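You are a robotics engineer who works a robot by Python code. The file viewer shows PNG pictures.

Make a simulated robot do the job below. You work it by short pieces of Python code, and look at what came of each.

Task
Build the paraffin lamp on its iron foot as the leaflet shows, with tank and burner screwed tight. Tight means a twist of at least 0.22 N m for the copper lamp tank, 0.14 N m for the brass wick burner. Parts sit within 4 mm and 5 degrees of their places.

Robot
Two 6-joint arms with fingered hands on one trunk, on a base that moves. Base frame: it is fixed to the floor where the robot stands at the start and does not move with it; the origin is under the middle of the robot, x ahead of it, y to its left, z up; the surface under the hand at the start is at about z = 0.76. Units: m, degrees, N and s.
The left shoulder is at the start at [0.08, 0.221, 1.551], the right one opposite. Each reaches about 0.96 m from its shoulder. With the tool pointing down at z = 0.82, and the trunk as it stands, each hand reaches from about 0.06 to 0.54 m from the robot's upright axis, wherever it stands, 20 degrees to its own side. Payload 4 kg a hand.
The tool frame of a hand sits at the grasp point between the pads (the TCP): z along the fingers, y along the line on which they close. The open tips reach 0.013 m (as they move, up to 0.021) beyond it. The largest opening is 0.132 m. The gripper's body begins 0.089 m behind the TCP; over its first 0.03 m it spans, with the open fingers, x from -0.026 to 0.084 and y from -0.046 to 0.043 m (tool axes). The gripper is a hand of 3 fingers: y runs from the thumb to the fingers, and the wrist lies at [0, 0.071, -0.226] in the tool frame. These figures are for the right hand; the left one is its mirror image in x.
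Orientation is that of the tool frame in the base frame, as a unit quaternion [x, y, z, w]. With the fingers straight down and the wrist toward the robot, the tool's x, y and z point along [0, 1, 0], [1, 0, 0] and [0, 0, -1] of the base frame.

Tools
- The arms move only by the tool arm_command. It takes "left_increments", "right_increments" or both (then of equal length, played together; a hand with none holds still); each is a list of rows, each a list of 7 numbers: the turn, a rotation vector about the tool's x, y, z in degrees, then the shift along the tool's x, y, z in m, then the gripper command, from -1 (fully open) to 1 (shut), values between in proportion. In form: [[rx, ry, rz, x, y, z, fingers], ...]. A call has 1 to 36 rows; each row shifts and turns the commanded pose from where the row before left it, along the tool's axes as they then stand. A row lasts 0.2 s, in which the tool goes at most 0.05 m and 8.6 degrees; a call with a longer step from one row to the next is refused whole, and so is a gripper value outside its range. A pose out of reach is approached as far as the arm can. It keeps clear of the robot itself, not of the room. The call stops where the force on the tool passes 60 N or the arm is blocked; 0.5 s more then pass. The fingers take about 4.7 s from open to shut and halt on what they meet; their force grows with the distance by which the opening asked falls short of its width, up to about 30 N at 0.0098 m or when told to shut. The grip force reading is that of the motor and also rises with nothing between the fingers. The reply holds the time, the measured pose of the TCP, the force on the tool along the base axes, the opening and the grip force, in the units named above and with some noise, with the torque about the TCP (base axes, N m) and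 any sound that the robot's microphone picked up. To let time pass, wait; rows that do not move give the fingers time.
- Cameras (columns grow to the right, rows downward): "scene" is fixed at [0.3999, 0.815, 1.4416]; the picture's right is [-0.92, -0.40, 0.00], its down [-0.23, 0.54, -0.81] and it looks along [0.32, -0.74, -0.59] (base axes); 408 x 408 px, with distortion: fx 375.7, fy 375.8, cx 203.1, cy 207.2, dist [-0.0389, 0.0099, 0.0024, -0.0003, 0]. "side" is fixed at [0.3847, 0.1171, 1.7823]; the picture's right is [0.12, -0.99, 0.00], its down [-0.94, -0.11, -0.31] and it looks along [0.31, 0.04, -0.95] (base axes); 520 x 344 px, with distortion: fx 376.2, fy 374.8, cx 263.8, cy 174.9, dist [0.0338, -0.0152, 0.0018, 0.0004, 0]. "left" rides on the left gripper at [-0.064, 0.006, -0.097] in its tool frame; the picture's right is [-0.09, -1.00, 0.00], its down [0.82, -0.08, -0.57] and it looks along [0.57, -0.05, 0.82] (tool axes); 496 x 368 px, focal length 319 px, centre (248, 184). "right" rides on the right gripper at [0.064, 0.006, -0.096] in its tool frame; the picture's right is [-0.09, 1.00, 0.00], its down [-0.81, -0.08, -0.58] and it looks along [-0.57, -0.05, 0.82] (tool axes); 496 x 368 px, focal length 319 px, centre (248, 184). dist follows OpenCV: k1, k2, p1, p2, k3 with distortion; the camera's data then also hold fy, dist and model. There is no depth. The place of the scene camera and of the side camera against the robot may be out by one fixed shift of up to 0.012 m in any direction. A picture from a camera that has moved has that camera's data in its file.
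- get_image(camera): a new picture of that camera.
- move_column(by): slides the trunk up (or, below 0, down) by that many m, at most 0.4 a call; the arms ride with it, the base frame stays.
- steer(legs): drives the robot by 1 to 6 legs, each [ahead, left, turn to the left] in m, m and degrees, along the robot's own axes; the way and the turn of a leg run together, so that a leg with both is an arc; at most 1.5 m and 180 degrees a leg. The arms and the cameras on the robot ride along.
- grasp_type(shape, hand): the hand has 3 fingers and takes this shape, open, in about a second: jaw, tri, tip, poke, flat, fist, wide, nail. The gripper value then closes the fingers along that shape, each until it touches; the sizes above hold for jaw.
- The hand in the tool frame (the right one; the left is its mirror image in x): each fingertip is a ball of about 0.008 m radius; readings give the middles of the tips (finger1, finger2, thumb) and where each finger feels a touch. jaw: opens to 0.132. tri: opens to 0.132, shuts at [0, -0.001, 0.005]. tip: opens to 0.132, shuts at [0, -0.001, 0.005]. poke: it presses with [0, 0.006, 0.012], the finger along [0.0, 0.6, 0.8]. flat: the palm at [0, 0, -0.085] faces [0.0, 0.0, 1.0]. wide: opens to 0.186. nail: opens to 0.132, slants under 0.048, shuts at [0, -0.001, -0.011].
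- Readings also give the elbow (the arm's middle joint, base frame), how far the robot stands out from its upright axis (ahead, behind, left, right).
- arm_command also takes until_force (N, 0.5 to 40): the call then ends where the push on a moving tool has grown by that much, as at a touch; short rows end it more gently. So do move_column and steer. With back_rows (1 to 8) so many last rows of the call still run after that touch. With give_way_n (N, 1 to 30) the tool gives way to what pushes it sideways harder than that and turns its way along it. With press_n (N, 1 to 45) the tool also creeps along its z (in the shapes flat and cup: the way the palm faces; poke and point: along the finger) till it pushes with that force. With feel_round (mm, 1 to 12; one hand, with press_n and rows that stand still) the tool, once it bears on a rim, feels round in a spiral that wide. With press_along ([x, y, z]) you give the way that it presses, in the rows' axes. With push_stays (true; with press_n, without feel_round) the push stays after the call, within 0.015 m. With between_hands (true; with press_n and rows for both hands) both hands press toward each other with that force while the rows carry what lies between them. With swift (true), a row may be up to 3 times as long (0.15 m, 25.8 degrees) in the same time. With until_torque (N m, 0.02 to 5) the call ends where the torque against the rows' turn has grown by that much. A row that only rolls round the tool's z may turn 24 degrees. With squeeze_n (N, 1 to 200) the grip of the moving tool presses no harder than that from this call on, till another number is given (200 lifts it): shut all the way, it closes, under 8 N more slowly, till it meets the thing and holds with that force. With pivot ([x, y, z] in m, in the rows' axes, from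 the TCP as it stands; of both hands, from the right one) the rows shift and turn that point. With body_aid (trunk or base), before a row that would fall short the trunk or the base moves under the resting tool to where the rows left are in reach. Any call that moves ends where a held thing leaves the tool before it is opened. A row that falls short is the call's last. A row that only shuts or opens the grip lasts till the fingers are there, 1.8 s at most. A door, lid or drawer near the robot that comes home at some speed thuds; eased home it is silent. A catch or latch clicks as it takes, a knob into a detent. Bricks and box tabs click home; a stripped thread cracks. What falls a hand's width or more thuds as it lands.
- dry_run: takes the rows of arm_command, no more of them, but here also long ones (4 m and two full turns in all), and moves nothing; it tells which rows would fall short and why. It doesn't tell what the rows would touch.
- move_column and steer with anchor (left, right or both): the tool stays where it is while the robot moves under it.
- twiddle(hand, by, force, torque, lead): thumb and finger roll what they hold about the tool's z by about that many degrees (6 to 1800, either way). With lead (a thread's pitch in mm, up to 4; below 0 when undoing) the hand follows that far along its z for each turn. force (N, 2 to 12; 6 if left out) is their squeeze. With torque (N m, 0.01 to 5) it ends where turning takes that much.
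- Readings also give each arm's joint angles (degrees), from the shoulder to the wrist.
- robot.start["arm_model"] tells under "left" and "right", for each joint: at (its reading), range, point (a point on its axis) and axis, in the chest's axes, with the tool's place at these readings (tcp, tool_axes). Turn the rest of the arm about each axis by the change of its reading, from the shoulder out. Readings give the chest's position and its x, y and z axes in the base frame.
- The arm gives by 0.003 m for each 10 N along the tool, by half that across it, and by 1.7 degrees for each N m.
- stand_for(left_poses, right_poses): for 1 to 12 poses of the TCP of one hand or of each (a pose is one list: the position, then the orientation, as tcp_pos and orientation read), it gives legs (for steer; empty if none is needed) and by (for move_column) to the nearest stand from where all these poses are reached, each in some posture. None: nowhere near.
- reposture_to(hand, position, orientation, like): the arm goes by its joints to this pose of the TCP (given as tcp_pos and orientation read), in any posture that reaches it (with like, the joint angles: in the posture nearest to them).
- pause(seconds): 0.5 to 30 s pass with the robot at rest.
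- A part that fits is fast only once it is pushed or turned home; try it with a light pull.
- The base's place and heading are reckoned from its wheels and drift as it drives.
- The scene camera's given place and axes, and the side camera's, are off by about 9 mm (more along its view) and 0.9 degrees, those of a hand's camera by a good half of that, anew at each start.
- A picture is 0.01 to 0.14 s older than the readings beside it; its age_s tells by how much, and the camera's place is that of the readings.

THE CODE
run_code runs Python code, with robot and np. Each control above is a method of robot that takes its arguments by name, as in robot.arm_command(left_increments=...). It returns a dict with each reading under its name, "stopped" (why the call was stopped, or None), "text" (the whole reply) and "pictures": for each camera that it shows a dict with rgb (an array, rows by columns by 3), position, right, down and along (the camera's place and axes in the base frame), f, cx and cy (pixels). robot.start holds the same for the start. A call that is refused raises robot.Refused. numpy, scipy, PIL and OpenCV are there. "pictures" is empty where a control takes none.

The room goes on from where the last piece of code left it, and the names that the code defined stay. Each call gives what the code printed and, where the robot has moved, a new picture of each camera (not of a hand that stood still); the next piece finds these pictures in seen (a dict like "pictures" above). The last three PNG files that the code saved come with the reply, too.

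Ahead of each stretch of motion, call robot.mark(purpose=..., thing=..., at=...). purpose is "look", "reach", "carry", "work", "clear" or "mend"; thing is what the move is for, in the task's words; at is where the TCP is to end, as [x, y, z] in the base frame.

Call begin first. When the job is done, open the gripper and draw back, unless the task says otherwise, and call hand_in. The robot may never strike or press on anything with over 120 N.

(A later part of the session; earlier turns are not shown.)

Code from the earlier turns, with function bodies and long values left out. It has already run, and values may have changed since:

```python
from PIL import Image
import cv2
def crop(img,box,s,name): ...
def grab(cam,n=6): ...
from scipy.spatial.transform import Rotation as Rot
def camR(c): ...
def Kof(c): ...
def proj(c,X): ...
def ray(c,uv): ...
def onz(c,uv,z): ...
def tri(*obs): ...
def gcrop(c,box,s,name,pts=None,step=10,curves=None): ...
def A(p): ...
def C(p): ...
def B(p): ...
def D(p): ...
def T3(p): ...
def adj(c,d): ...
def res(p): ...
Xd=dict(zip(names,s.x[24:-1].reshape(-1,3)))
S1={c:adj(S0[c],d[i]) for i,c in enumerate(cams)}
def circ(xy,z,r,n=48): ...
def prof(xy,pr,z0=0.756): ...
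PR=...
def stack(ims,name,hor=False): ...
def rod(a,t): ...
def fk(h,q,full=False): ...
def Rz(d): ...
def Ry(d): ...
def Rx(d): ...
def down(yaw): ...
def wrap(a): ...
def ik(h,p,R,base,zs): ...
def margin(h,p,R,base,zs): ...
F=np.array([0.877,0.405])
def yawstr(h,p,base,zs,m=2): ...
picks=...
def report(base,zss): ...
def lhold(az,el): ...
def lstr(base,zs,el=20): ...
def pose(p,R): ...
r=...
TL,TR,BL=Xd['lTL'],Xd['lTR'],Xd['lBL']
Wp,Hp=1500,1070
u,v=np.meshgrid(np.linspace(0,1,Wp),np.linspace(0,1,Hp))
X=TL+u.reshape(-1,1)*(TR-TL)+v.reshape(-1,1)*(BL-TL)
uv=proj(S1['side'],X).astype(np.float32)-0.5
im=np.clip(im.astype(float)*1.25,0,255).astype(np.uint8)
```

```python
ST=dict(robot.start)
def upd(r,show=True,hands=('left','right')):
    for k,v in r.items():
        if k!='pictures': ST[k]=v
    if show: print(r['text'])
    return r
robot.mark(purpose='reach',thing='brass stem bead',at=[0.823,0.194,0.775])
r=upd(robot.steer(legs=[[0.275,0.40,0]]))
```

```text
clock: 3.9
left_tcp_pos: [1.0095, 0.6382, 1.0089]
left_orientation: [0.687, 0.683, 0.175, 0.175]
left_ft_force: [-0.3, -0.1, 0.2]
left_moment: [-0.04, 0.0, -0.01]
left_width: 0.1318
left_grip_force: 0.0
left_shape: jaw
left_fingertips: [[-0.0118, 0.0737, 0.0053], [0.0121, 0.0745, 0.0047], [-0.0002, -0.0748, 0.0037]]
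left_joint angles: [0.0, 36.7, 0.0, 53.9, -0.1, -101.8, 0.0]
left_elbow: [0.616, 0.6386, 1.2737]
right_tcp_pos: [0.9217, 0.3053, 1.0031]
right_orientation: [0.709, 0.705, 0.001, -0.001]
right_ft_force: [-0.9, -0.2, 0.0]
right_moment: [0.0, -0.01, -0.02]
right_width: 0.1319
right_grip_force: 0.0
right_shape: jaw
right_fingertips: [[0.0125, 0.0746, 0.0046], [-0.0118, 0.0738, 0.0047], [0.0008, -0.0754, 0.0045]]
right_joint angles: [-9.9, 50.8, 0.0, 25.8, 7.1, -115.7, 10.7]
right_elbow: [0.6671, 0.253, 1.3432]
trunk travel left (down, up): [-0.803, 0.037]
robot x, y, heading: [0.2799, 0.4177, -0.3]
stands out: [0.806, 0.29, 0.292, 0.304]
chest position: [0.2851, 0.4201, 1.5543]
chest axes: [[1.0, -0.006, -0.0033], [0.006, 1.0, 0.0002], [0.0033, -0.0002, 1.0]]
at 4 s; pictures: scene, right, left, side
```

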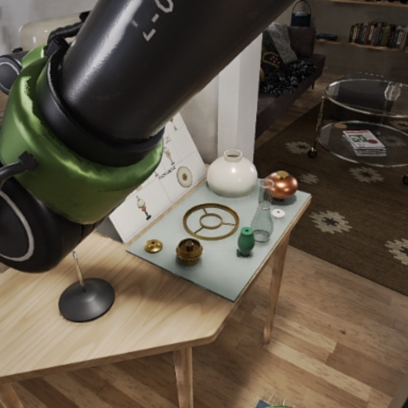

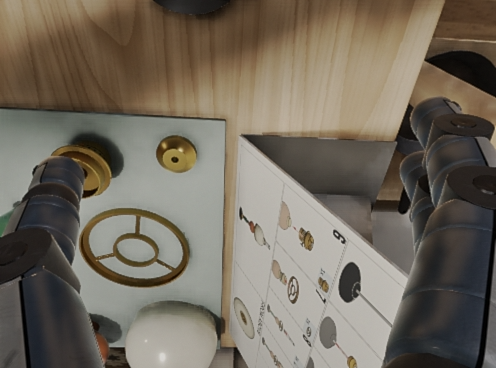

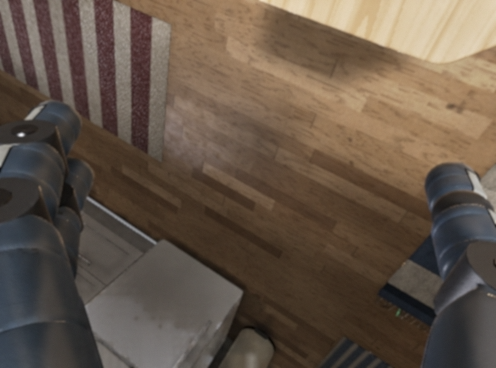

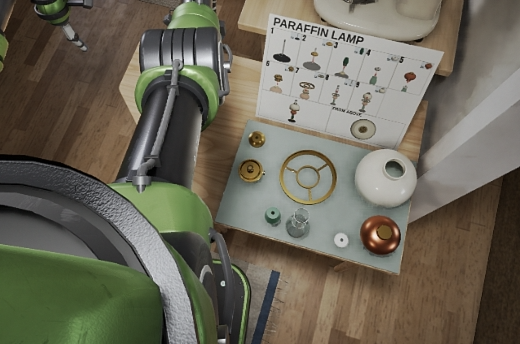

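```python
def tcp(h): return np.array(ST[h+'_tcp_pos'],float),Rot.from_quat(ST[h+'_orientation']).as_matrix()
V={}
def snap(name,cams=('right',),n=4):
    V[name]={c:grab(c,n) for c in cams}; V[name]['st']=dict(ST); return V[name]
v=snap('v1',('right','side','scene'))
for i in range(3):
    p=robot.get_image(camera='right')['pictures']['right']; print(p['position'],p['right'],p['along'])
print(repr(ST['right_orientation']),repr(ST['right_tcp_pos']))
p,R=tcp('right'); c=v['right']; print(R.T@(c['position']-p), camR(c)@R)
cur=sum([prof(Xd[k],vv) for k,vv in PR.items()],[])
gcrop(v['right'],(30,95,260,300),6,'a.png',pts=[Xd[k] for k in Xd])
gcrop(v['side'],(215,115,425,285),6,'b.png',pts=[Xd[k] for k in Xd])
gcrop(v['right'],(225,170,410,368),6,'c.png',step=0)
```

```text
[0.9282 0.3694 1.0995] [ 0.9952 -0.0975  0.0009] [-0.0553 -0.5717 -0.8186]
[0.9282 0.3694 1.0995] [ 0.9952 -0.0975  0.0009] [-0.0553 -0.5717 -0.8186]
[0.9282 0.3694 1.0995] [ 0.9952 -0.0975  0.0009] [-0.0553 -0.5717 -0.8186]
[0.709, 0.705, 0.001, -0.001] [0.9217, 0.3053, 1.0031]
[ 0.0644  0.0061 -0.0962] [[-0.0919  0.9958 -0.0011]
 [-0.8134 -0.0757 -0.5767]
 [-0.5743 -0.052   0.817 ]]
at 4 s; pictures: a.png, b.png, c.png
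```

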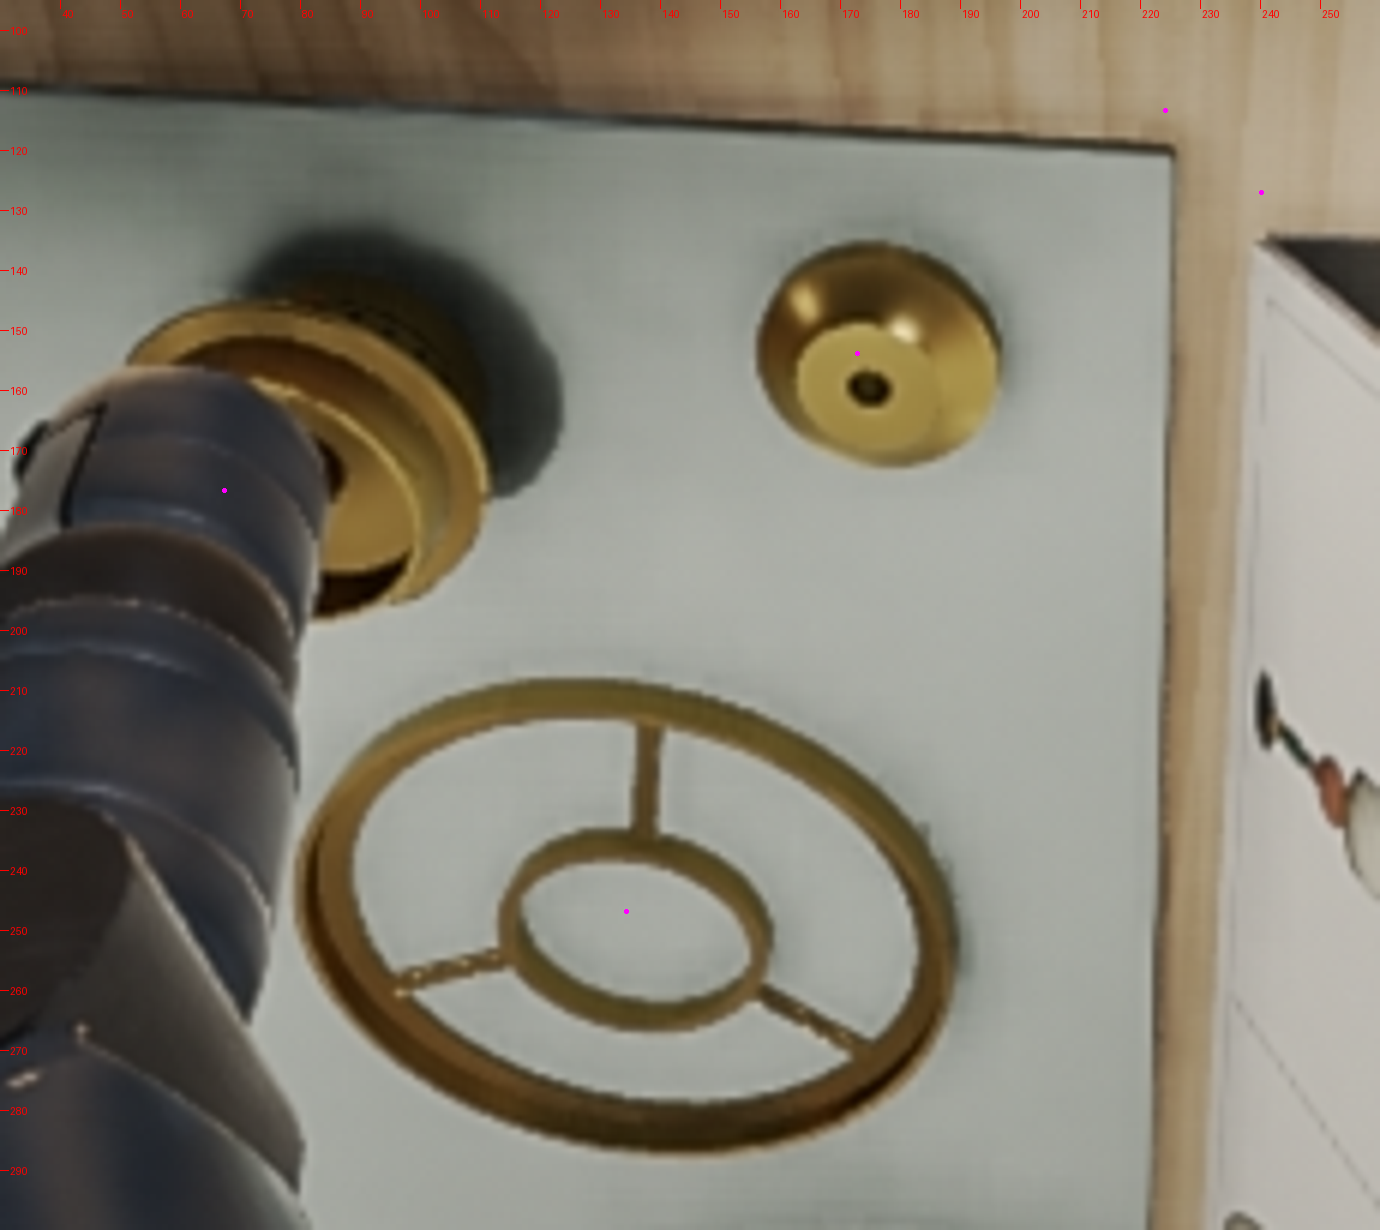

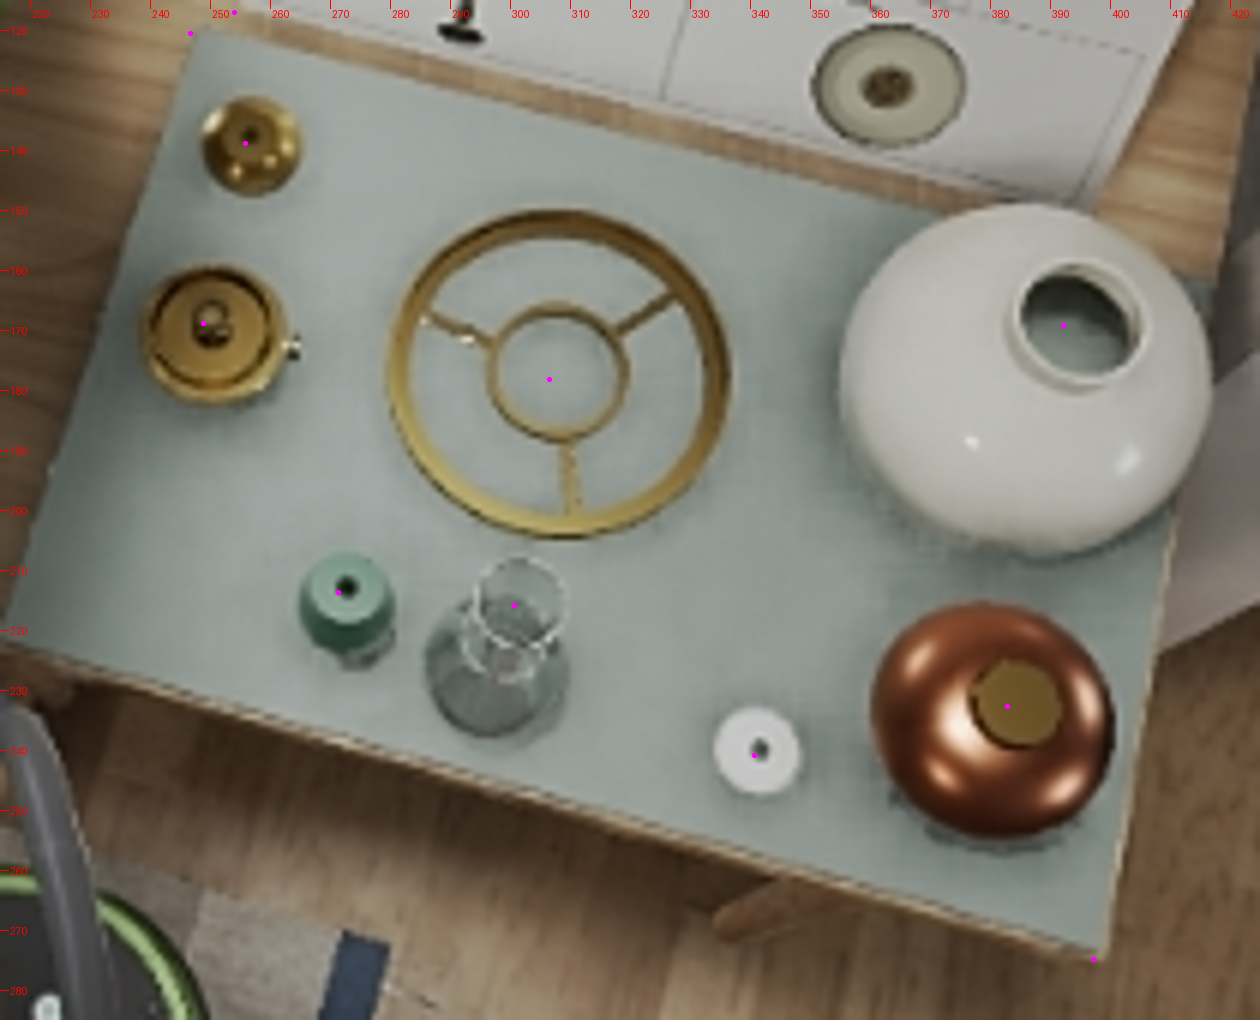

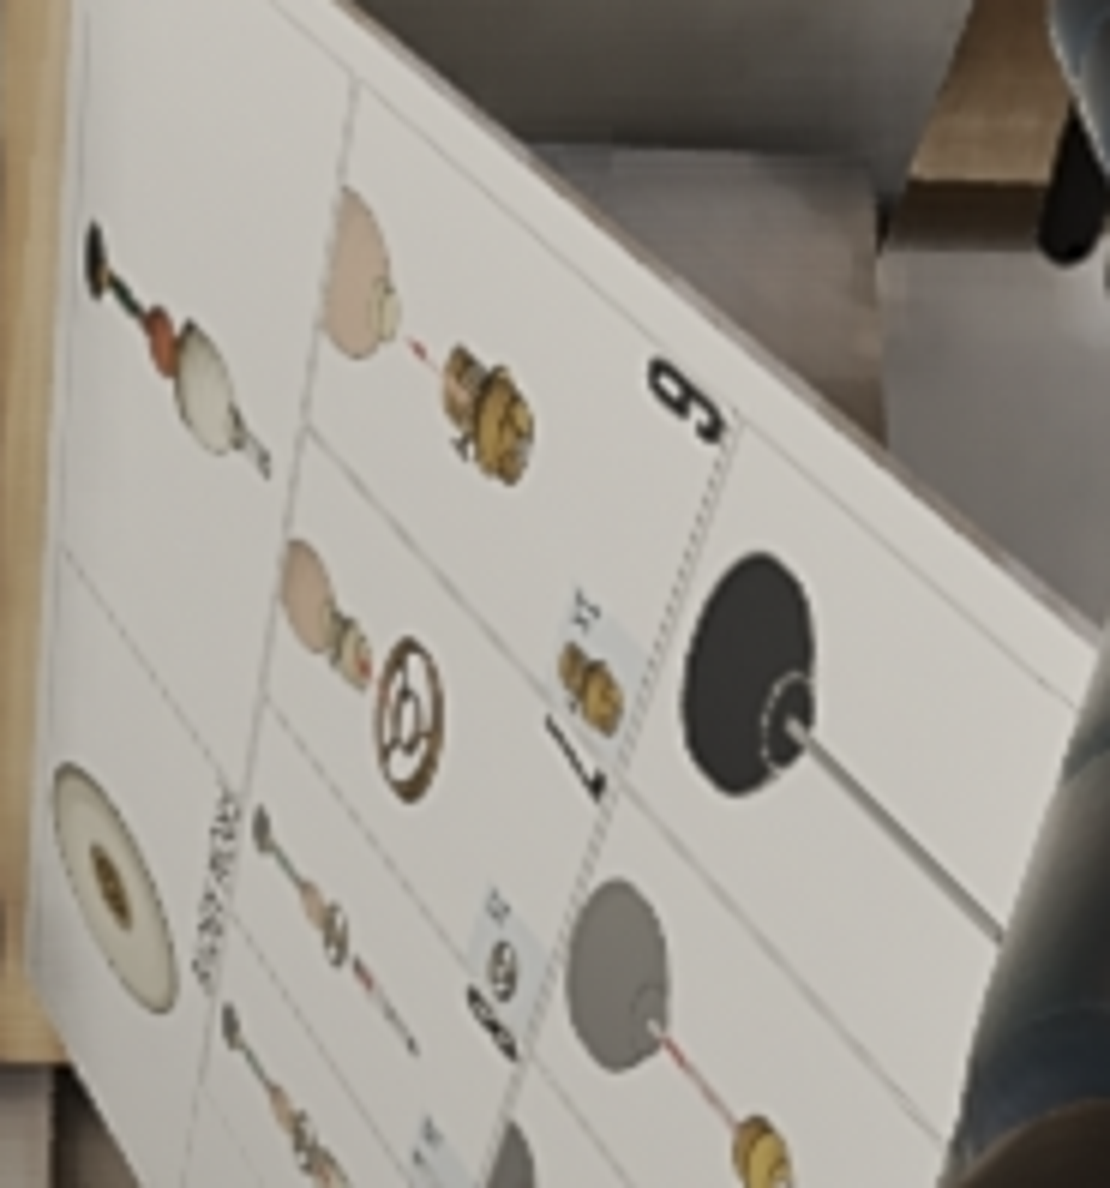

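```python
from scipy.spatial.transform import Slerp
BASE=(0.283,0.420,-0.3)
def zsh(): return 1.554+(0.037-ST['trunk travel left (down, up)'][1])
def g_of(w,wmax=0.132): return float(np.clip(1-2*w/wmax,-1,1))
for h in('left','right'): print(ik(h,*tcp(h),BASE,zsh()),ST[h+'_joint angles'])
for az in(-50,-40,-30):
  for el in (25,32):
    R=lhold(az,el); p=np.r_[F,0.845]
    print(az,el,ik('left',p,R,BASE,1.53),ik('left',p-0.13*R[:,2],R,BASE,1.53))
def bez(P,t):
    P=[np.asarray(p,float) for p in P]
    while len(P)>1: P=[(1-t)*a+t*b for a,b in zip(P[:-1],P[1:])]
    return P[0]
def smooth(t): t=np.clip(t,0,1); return t*t*(3-2*t)
def dense(p0,R0_,wps,R1,blend=0.04,rot=(0,1),yawpath=None,N=400):
    pts=[np.asarray(p0,float)]+[np.asarray(w,float) for w in wps]
    out=[pts[0]]
    for i in range(1,len(pts)-1):
        a,b,c=pts[i-1],pts[i],pts[i+1]; la=np.linalg.norm(b-a); lb=np.linalg.norm(c-b)
        s=b+(a-b)/la*min(blend,la*(0.5 if i>1 else 0.9)); e=b+(c-b)/lb*min(blend,lb*(0.5 if i<len(pts)-2 else 0.9))
        out+=[bez([s,b,e],t) for t in np.linspace(0,1,20)]
    out.append(pts[-1]); out=np.array(out)
    s=np.r_[0,np.cumsum(np.linalg.norm(np.diff(out,axis=0),axis=1)+1e-9)]; s/=s[-1]
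    u=np.linspace(0,1,N); Pp=np.stack([np.interp(u,s,out[:,k]) for k in range(3)],1)
    w=np.clip((u-rot[0])/(rot[1]-rot[0]),0,1)
    if rot!=(0,1): w=0.5*w+0.5*smooth(w)
    rv=Rot.from_matrix(R1@R0_.T).as_rotvec()
    Rs=[Rot.from_rotvec(rv*x).as_matrix()@R0_ for x in w]
    return Pp,Rs
def sample(Pp,Rs,v=0.035,wr=7.5,n=None):
    dp=np.linalg.norm(np.diff(Pp,axis=0),axis=1)/v
    dr=np.array([np.degrees(Rot.from_matrix(b@a.T).magnitude()) for a,b in zip(Rs[:-1],Rs[1:])])/wr
    c=np.r_[0,np.cumsum(np.maximum(dp,dr)+1e-9)]; T=c[-1]
    if n is None: n=max(1,int(np.ceil(T+(2 if T>1.5 else (1 if T>0.4 else 0)))))
    wt=np.array([min(1,(i+1)/3,(n-i)/3) for i in range(n)]); tt=np.cumsum(wt)/wt.sum()*T
    idx=np.interp(tt,c,np.arange(len(c))); sl=Slerp(np.arange(len(c)),Rot.from_matrix(np.array(Rs)))
    return [(np.array([np.interp(i,np.arange(len(c)),Pp[:,k]) for k in range(3)]),sl(min(i,len(c)-1)).as_matrix()) for i in idx]
def torows(p,R,poses,g):
    rows=[]; gs=g if hasattr(g,'__len__') else [g]*len(poses)
    for (p1,R1),gg in zip(poses,gs):
        rows.append([float(x) for x in np.r_[np.degrees(Rot.from_matrix(R.T@R1).as_rotvec()),R.T@(p1-p),gg]]); p,R=p1,R1
    return rows
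def plan(h,wps,R1,g,v=0.035,wr=7.5,n=None,start=None,show=False,zs=None,**kw):
    p,R=tcp(h) if start is None else start
    poses=sample(*dense(p,R,wps,R1,**kw),v=v,wr=wr,n=n)
    if show:
        for a,b in poses:
            s=ik(h,a,b,BASE,zs or zsh()); print(a,None if s is None else np.round(s[0]))
    return torows(p,R,poses,g)
RL=lhold(-42,28); PLW=np.r_[0.878,0.398,0.845]-0.14*RL[:,2]
rr=plan('right',[(0.824,0.187,0.88)],down(-125),g_of(0.07),show=True)
ll=plan('left',[(0.85,0.58,0.97),PLW],RL,-1,show=True,blend=0.1)
print(len(rr),len(ll))
n=max(len(rr),len(ll))
rr=plan('right',[(0.824,0.187,0.88)],down(-125),g_of(0.07),n=n);ll=plan('left',[(0.85,0.58,0.97),PLW],RL,-1,n=n,blend=0.1)
print(robot.dry_run(left_increments=ll,right_increments=rr))
```

```text
(array([   0.0658,   37.2112,   52.8545,   -0.0963, -101.4055,   -0.0815]), np.float64(0.6760577781560047)) [0.0, 36.7, 0.0, 53.9, -0.1, -101.8, 0.0]
(array([  -9.8156,   51.6475,   23.8533,    7.0922, -114.9004,   10.4647]), np.float64(0.7172606438114554)) [-9.9, 50.8, 0.0, 25.8, 7.1, -115.7, 10.7]
-50 25 (array([ -20.4982,    7.7577,   48.1392, -138.0645,  -19.4426,   37.5212]), np.float64(0.6857857708855218)) (array([  -7.4129,  -13.4308,   81.8465, -169.8431,   -2.7686,   63.3341]), np.float64(0.5919347643844771))
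-50 32 (array([ -21.5141,    6.4002,   55.0105, -103.6035,  -15.5061,   -0.9255]), np.float64(0.6712284359031077)) (array([-10.3769, -13.6711,  89.0313, -27.7409, -10.6064, -82.3603]), np.float64(0.5650211442261076))
-40 25 (array([ -26.6789,    7.4914,   48.4944, -112.1272,  -30.4816,   19.0663]), np.float64(0.6850930939249003)) (array([-20.2068, -16.0414,  83.9526, -94.0947, -22.0442,  -4.3314]), np.float64(0.5842809359680187))
-40 32 (array([-27.1481,   6.3872,  55.0272, -91.6246, -29.1116,  -5.7142]), np.float64(0.6711902748695644)) (array([-21.7595, -15.7683,  90.746 , -66.3089, -26.7034, -36.476 ]), np.float64(0.5582672778619738))
-30 25 (array([-32.6138,   9.3209,  46.0171, -99.1816, -43.3212,  14.1994]), np.float64(0.6897867847268722)) (array([-34.0418, -15.3606,  83.4177, -85.0733, -44.1167,  -4.3011]), np.float64(0.5862435420386104))
-30 32 (array([-32.5106,   8.1484,  52.7328, -85.3998, -42.5394,  -4.2165]), np.float64(0.6763233441695562)) (array([-33.6975, -14.9196,  90.0629, -70.9034, -46.597 , -23.8292]), np.float64(0.5609727341831638))
[0.9198 0.303  1.0007] [  -9.   50.   26.    9. -115.   13.]
[0.916  0.2983 0.9959] [  -8.   48.   29.   11. -116.   17.]
[0.9102 0.2914 0.9886] [  -7.   45.   34.   16. -116.   24.]
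[0.9045 0.2844 0.9814] [  -6.   42.   38.   20. -116.   31.]
[0.8987 0.2775 0.9741] [  -4.   39.   42.   23. -114.   37.]
[0.893  0.2705 0.9669] [  -3.   37.   46.   27. -113.   43.]
[0.8872 0.2635 0.9597] [  -2.   34.   49.   30. -111.   50.]
[0.8815 0.2566 0.9524] [  -1.   31.   52.   32. -108.   55.]
[0.8757 0.2496 0.9452] [   1.   29.   55.   34. -105.   61.]
[0.87   0.2427 0.9379] [   2.   26.   58.   36. -102.   66.]
[0.8642 0.2357 0.9307] [  3.  24.  61.  38. -98.  71.]
[0.8585 0.2288 0.9234] [  4.  21.  63.  39. -94.  76.]
[0.8527 0.2218 0.9162] [  5.  19.  66.  40. -90.  81.]
[0.847  0.2148 0.909 ] [  6.  17.  68.  40. -86.  86.]
[0.8412 0.2079 0.9017] [  7.  15.  69.  40. -82.  90.]
[0.8355 0.2009 0.8945] [  8.  12.  71.  40. -77.  95.]
[0.8297 0.194  0.8872] [  8.  10.  73.  40. -73. 100.]
[0.8259 0.1893 0.8824] [  9.   9.  73.  39. -69. 103.]
[0.824 0.187 0.88 ] [  9.   9.  74.  39. -68. 105.]
[1.0041 0.6362 1.0076] [  -0.   35.   56.   -1. -102.   -2.]
[0.9934 0.6323 1.005 ] [  -1.   31.   62.   -4. -101.   -5.]
[0.9773 0.6264 1.001 ] [  -3.   26.   69.   -8. -100.   -9.]
[0.9611 0.6206 0.9971] [ -4.  21.  76. -12. -97. -14.]
[0.945  0.6147 0.9932] [ -5.  16.  81. -15. -94. -18.]
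[0.929  0.6085 0.9891] [ -7.  11.  85. -18. -90. -22.]
[0.9135 0.6017 0.9846] [ -8.   7.  89. -21. -85. -26.]
[0.8984 0.594  0.9797] [ -9.   3.  92. -24. -79. -29.]
[0.8839 0.5856 0.9744] [-11.  -1.  93. -27. -73. -31.]
[0.87   0.5764 0.9686] [-12.  -4.  95. -30. -67. -33.]
[0.8569 0.5665 0.9624] [-13.  -7.  95. -34. -61. -35.]
[0.8445 0.5558 0.9559] [-14. -10.  95. -37. -54. -35.]
[0.8329 0.5445 0.949 ] [-15. -12.  94. -42. -47. -35.]
[0.8222 0.5326 0.9418] [-16. -13.  92. -47. -41. -35.]
[0.8123 0.5201 0.9343] [-17. -15.  90. -54. -35. -32.]
[0.8032 0.5072 0.9265] [-18. -15.  88. -63. -29. -29.]
[0.7946 0.4939 0.9186] [-19. -15.  86. -74. -24. -22.]
[0.789  0.4851 0.9134] [-19. -15.  84. -84. -21. -15.]
[0.7861 0.4807 0.9107] [-19. -15.  83. -90. -19. -11.]
19 19
{'stopped': None, 'text': 'right hand would fall short: row 3 (row 3: joint 5 at its end (1 is at the shoulder); short by 0.013 m and 7.0 degrees; another posture of the arm reaches the last pose; with body_aid the robot looks for a place from which the rows are in reach)\nleft fingertips at the last pose, as now bent (base frame): [[0.735, 0.426, 0.897], [0.743, 0.418, 0.918], [0.838, 0.533, 0.908]]\nright fingertips at the last pose, as now bent (base frame): [[0.79, 0.12, 0.875], [0.77, 0.133, 0.875], [0.865, 0.249, 0.876]]', 'right hand would fall short': 'row 3 (row 3: joint 5 at its end (1 is at the shoulder); short by 0.013 m and 7.0 degrees; another posture of the arm reaches the last pose; with body_aid the robot looks for a place from which the rows are in reach)', 'left fingertips at the last pose, as now bent (base frame)': [[0.735, 0.426, 0.897], [0.743, 0.418, 0.918], [0.838, 0.533, 0.908]], 'right fingertips at the last pose, as now bent (base frame)': [[0.79, 0.12, 0.875], [0.77, 0.133, 0.875],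 [0.865, 0.249, 0.876]], 'pictures': {}}
at 4 s; pictures: scene, side
```

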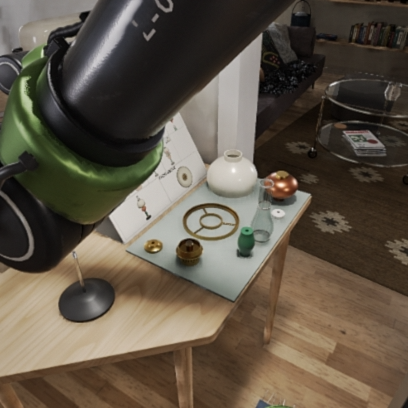

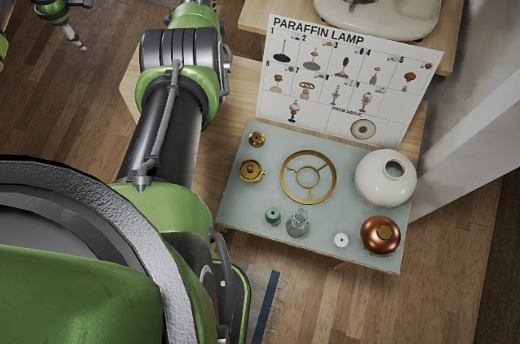

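```python
def short(r,hs=('right',)):
    out=['t %.1f stopped=%s'%(r.get('clock',-1),r['stopped'])]
    for h in hs:
        p,R=tcp(h); out.append('%s p=%s yaw=%.1f z=%s F=%s M=%s w=%s gf=%s q=%s'%(h,p,np.degrees(np.arctan2(R[1,1],R[0,1])),R[:,2],r.get(h+'_ft_force'),r.get(h+'_moment'),r.get(h+'_width'),r.get(h+'_grip_force'),r.get(h+'_joint angles')))
        out.append('   tips %s'%r.get(h+'_fingertips'))
    known=set(robot.start.keys())
    out+=['   %s: %s'%(k,v) for k,v in r.items() if k not in known]
    out.append('   trunk %s base %s'%(r.get('trunk travel left (down, up)'),r.get('robot x, y, heading')))
    print('\n'.join(out))
def dry(**kw):
    d=robot.dry_run(**kw); bad={k:v for k,v in d.items() if 'short' in k}
    return bad
def run(right=None,left=None,check=True,quiet=False,**kw):
    a={}
    if right is not None: a['right_increments']=right
    if left is not None: a['left_increments']=left
    if check:
        bad=dry(**a)
        if bad: raise RuntimeError(bad)
    r=upd(robot.arm_command(**a,**kw),False)
    if not quiet: short(r,[h for h,x in(('right',right),('left',left)) if x is not None])
    return r
pl,Rl=tcp('left')
Rmid=Rot.from_rotvec(0.45*Rot.from_matrix(RL@Rl.T).as_rotvec()).as_matrix()@Rl
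rr=plan('right',[(0.91,0.29,0.955),(0.878,0.25,0.925)],down(-55),g_of(0.095),show=True,n=10)
ll=plan('left',[(0.88,0.583,0.973)],Rmid,-1,n=10)
print(np.abs(np.linalg.norm(np.array(ll)[:,:3],axis=1)).max(),np.linalg.norm(np.array(rr)[:,:3],axis=1).max())
robot.mark(purpose='reach',thing='brass stem bead',at=[0.824,0.187,0.775])
r=run(rr,ll)
v=snap('v2',('right','left'))
gcrop(v['right'],(0,0,496,368),3,'a.png',pts=[Xd[k] for k in Xd],step=20)
```

```text
[0.9207 0.304  0.9989] [  -9.   52.   23.    8. -114.   12.]
[0.9186 0.3013 0.9905] [  -9.   51.   22.   11. -112.   16.]
[0.915  0.2966 0.9783] [  -8.   50.   23.   15. -110.   22.]
[0.9106 0.291  0.9669] [  -7.   48.   25.   18. -109.   27.]
[0.9053 0.2842 0.9564] [  -5.   45.   29.   21. -108.   33.]
[0.8992 0.2766 0.947 ] [  -4.   41.   34.   25. -107.   39.]
[0.8925 0.2681 0.9389] [  -3.   38.   39.   27. -106.   44.]
[0.8853 0.2591 0.9318] [  -1.   35.   43.   30. -104.   50.]
[0.8804 0.253  0.9273] [  -0.   33.   46.   32. -103.   53.]
[0.878 0.25  0.925] [   0.   32.   47.   32. -103.   55.]
7.06956100412319 6.83450747000677
t 7.3 stopped=None
right p=[0.8768 0.2497 0.9233] yaw=-54.8 z=[ 0.  0. -1.] F=[-0.6, -0.5, -0.8] M=[0.01, -0.01, 0.0] w=0.0945 gf=0.0 q=[0.4, 31.3, 0.0, 47.6, 32.3, -102.7, 54.5]
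   tips [[0.0119, 0.0562, 0.0051], [-0.0118, 0.0559, 0.0038], [-0.001, -0.0569, 0.0041]]
left p=[0.8785 0.5824 0.973 ] yaw=-67.5 z=[ 0.7479 -0.1602 -0.6442] F=[-0.1, -0.7, -0.2] M=[0.03, -0.05, -0.01] w=0.1318 gf=0.0 q=[-11.5, -0.9, 0.0, 94.0, -26.8, -76.1, -28.8]
   tips [[-0.0118, 0.0737, 0.0053], [0.0121, 0.0745, 0.0047], [-0.0002, -0.0748, 0.0037]]
   left joints allow a turn about the tool's z of: [110.0, -220.0]
   right joints allow a turn about the tool's z of: [110.0, -230.0]
   trunk [-0.803, 0.037] base [0.2799, 0.4177, -0.3]
at 7 s; pictures: scene, right, left, side, a.png
```

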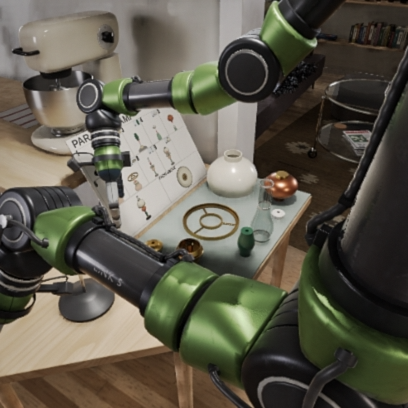

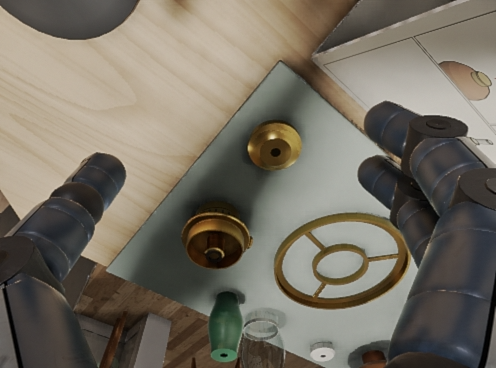

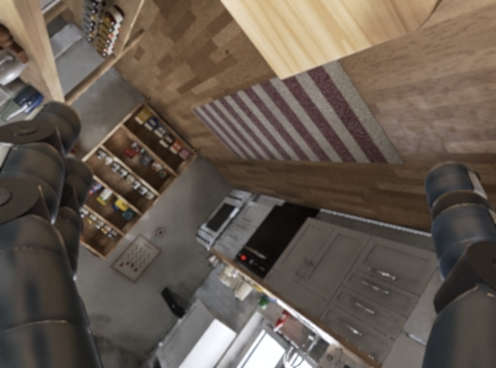

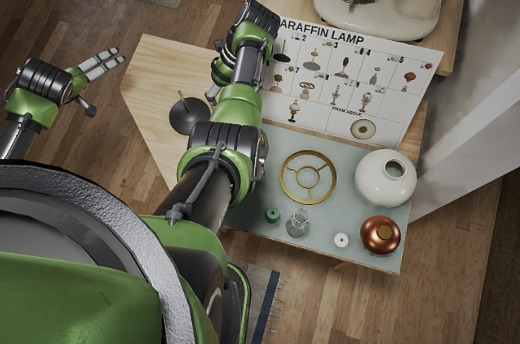

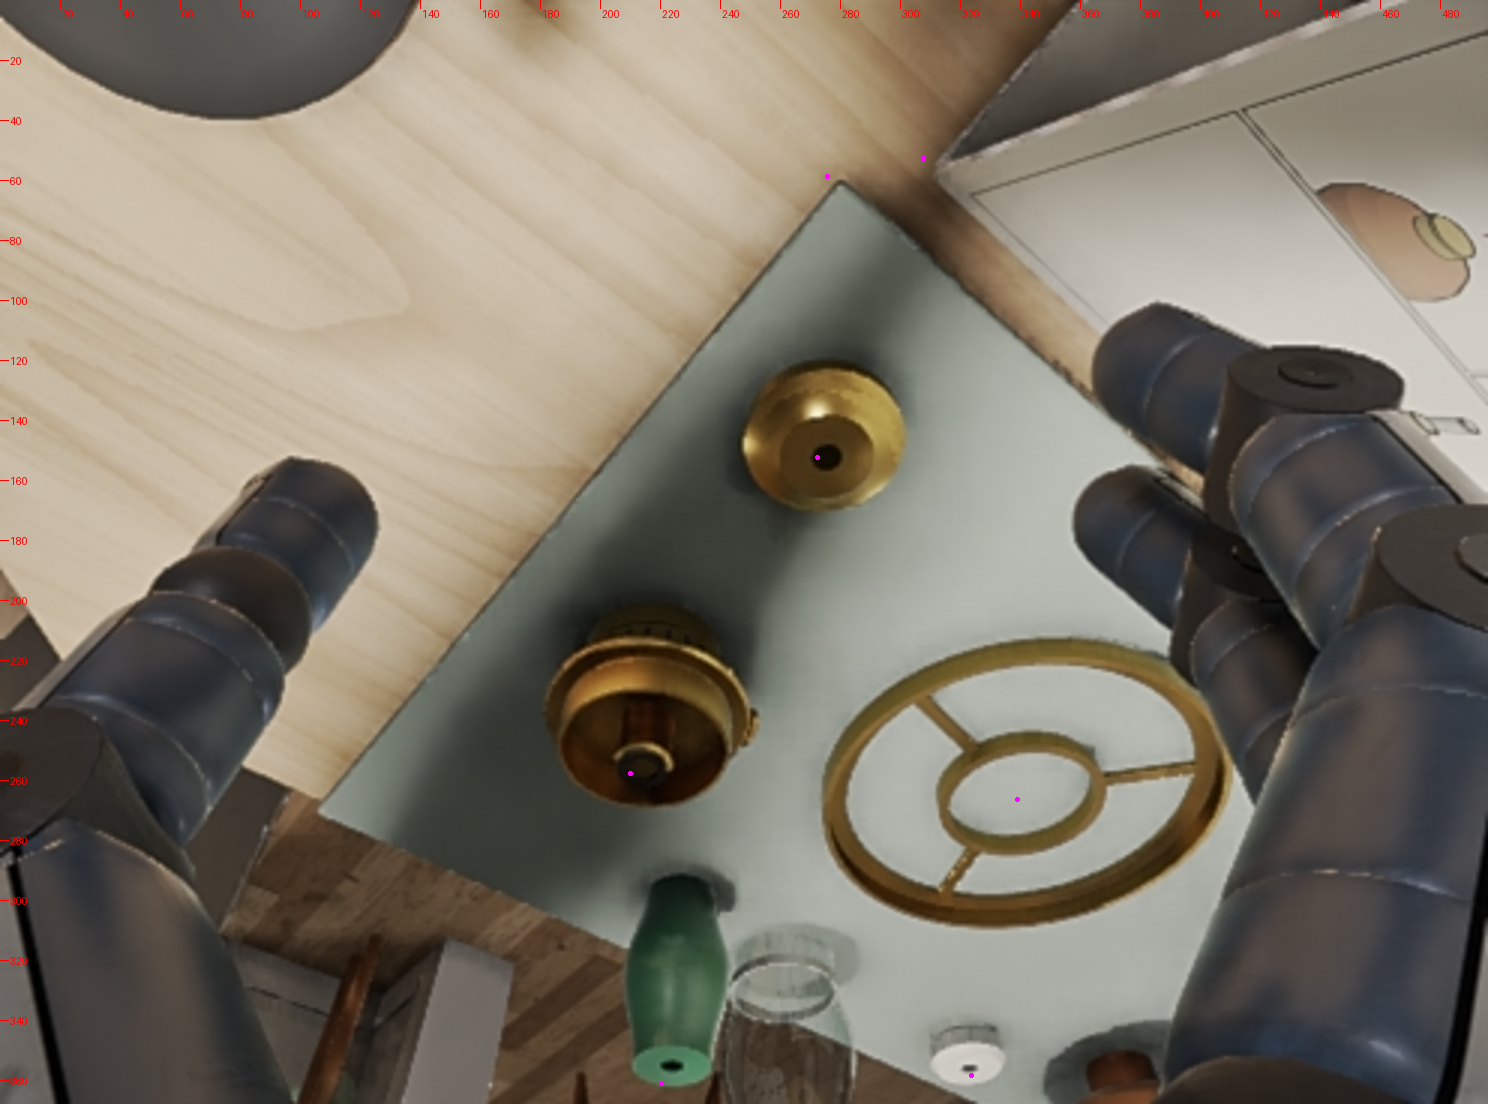

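```python
print(tri((V['v1']['right'],(30+868/6,95+388/6)),(V['v2']['right'],T3((827,457)))))
rr=plan('right',[(0.8235,0.188,0.85)],down(-125),g_of(0.075),n=12)
ll=plan('left',[(0.83,0.54,0.948),PLW],RL,-1,n=12,blend=0.1)
print(np.abs(np.linalg.norm(np.array(ll)[:,:3],axis=1)).max(),np.linalg.norm(np.array(rr)[:,:3],axis=1).max())
r=run(rr,ll)
v=snap('v3',('right','left'))
gcrop(v['right'],(0,0,496,368),3,'a.png',pts=[Xd[k] for k in Xd],step=20)
gcrop(v['left'],(0,0,496,368),3,'b.png',pts=[Xd[k] for k in ('rodtop','rodbase','cap','m2','lBL','lTL')],step=20)
```

```text
(array([0.83  , 0.1961, 0.7903]), [array([ 1.1, -1.1]), array([0. , 2.1])])
6.9138993472967085 7.016619425085243
t 10.5 stopped=None
right p=[0.8218 0.1885 0.8526] yaw=-125.2 z=[-0.0013  0.0025 -1.    ] F=[-0.3, 0.2, -0.2] M=[0.0, 0.01, -0.01] w=0.0735 gf=0.1 q=[9.0, 9.8, 0.0, 67.3, 40.3, -63.7, 101.8]
   tips [[0.0116, 0.0445, 0.0044], [-0.0117, 0.0449, 0.005], [0.0008, -0.0461, 0.0039]]
left p=[0.7854 0.4784 0.9097] yaw=-132.0 z=[ 0.658  -0.5893 -0.4687] F=[0.1, 0.5, 0.5] M=[-0.01, 0.03, 0.02] w=0.1318 gf=0.0 q=[-19.3, -15.0, 0.0, 82.3, -91.1, -19.7, -9.8]
   tips [[-0.0118, 0.0737, 0.0053], [0.0121, 0.0745, 0.0047], [-0.0002, -0.0748, 0.0037]]
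   left joints allow a turn about the tool's z of: [0.0, -300.0]
   right joints allow a turn about the tool's z of: [50.0, -300.0]
   trunk [-0.803, 0.037] base [0.2799, 0.4177, -0.3]
at 10 s; pictures: scene, right, left, side, a.png, b.png
```

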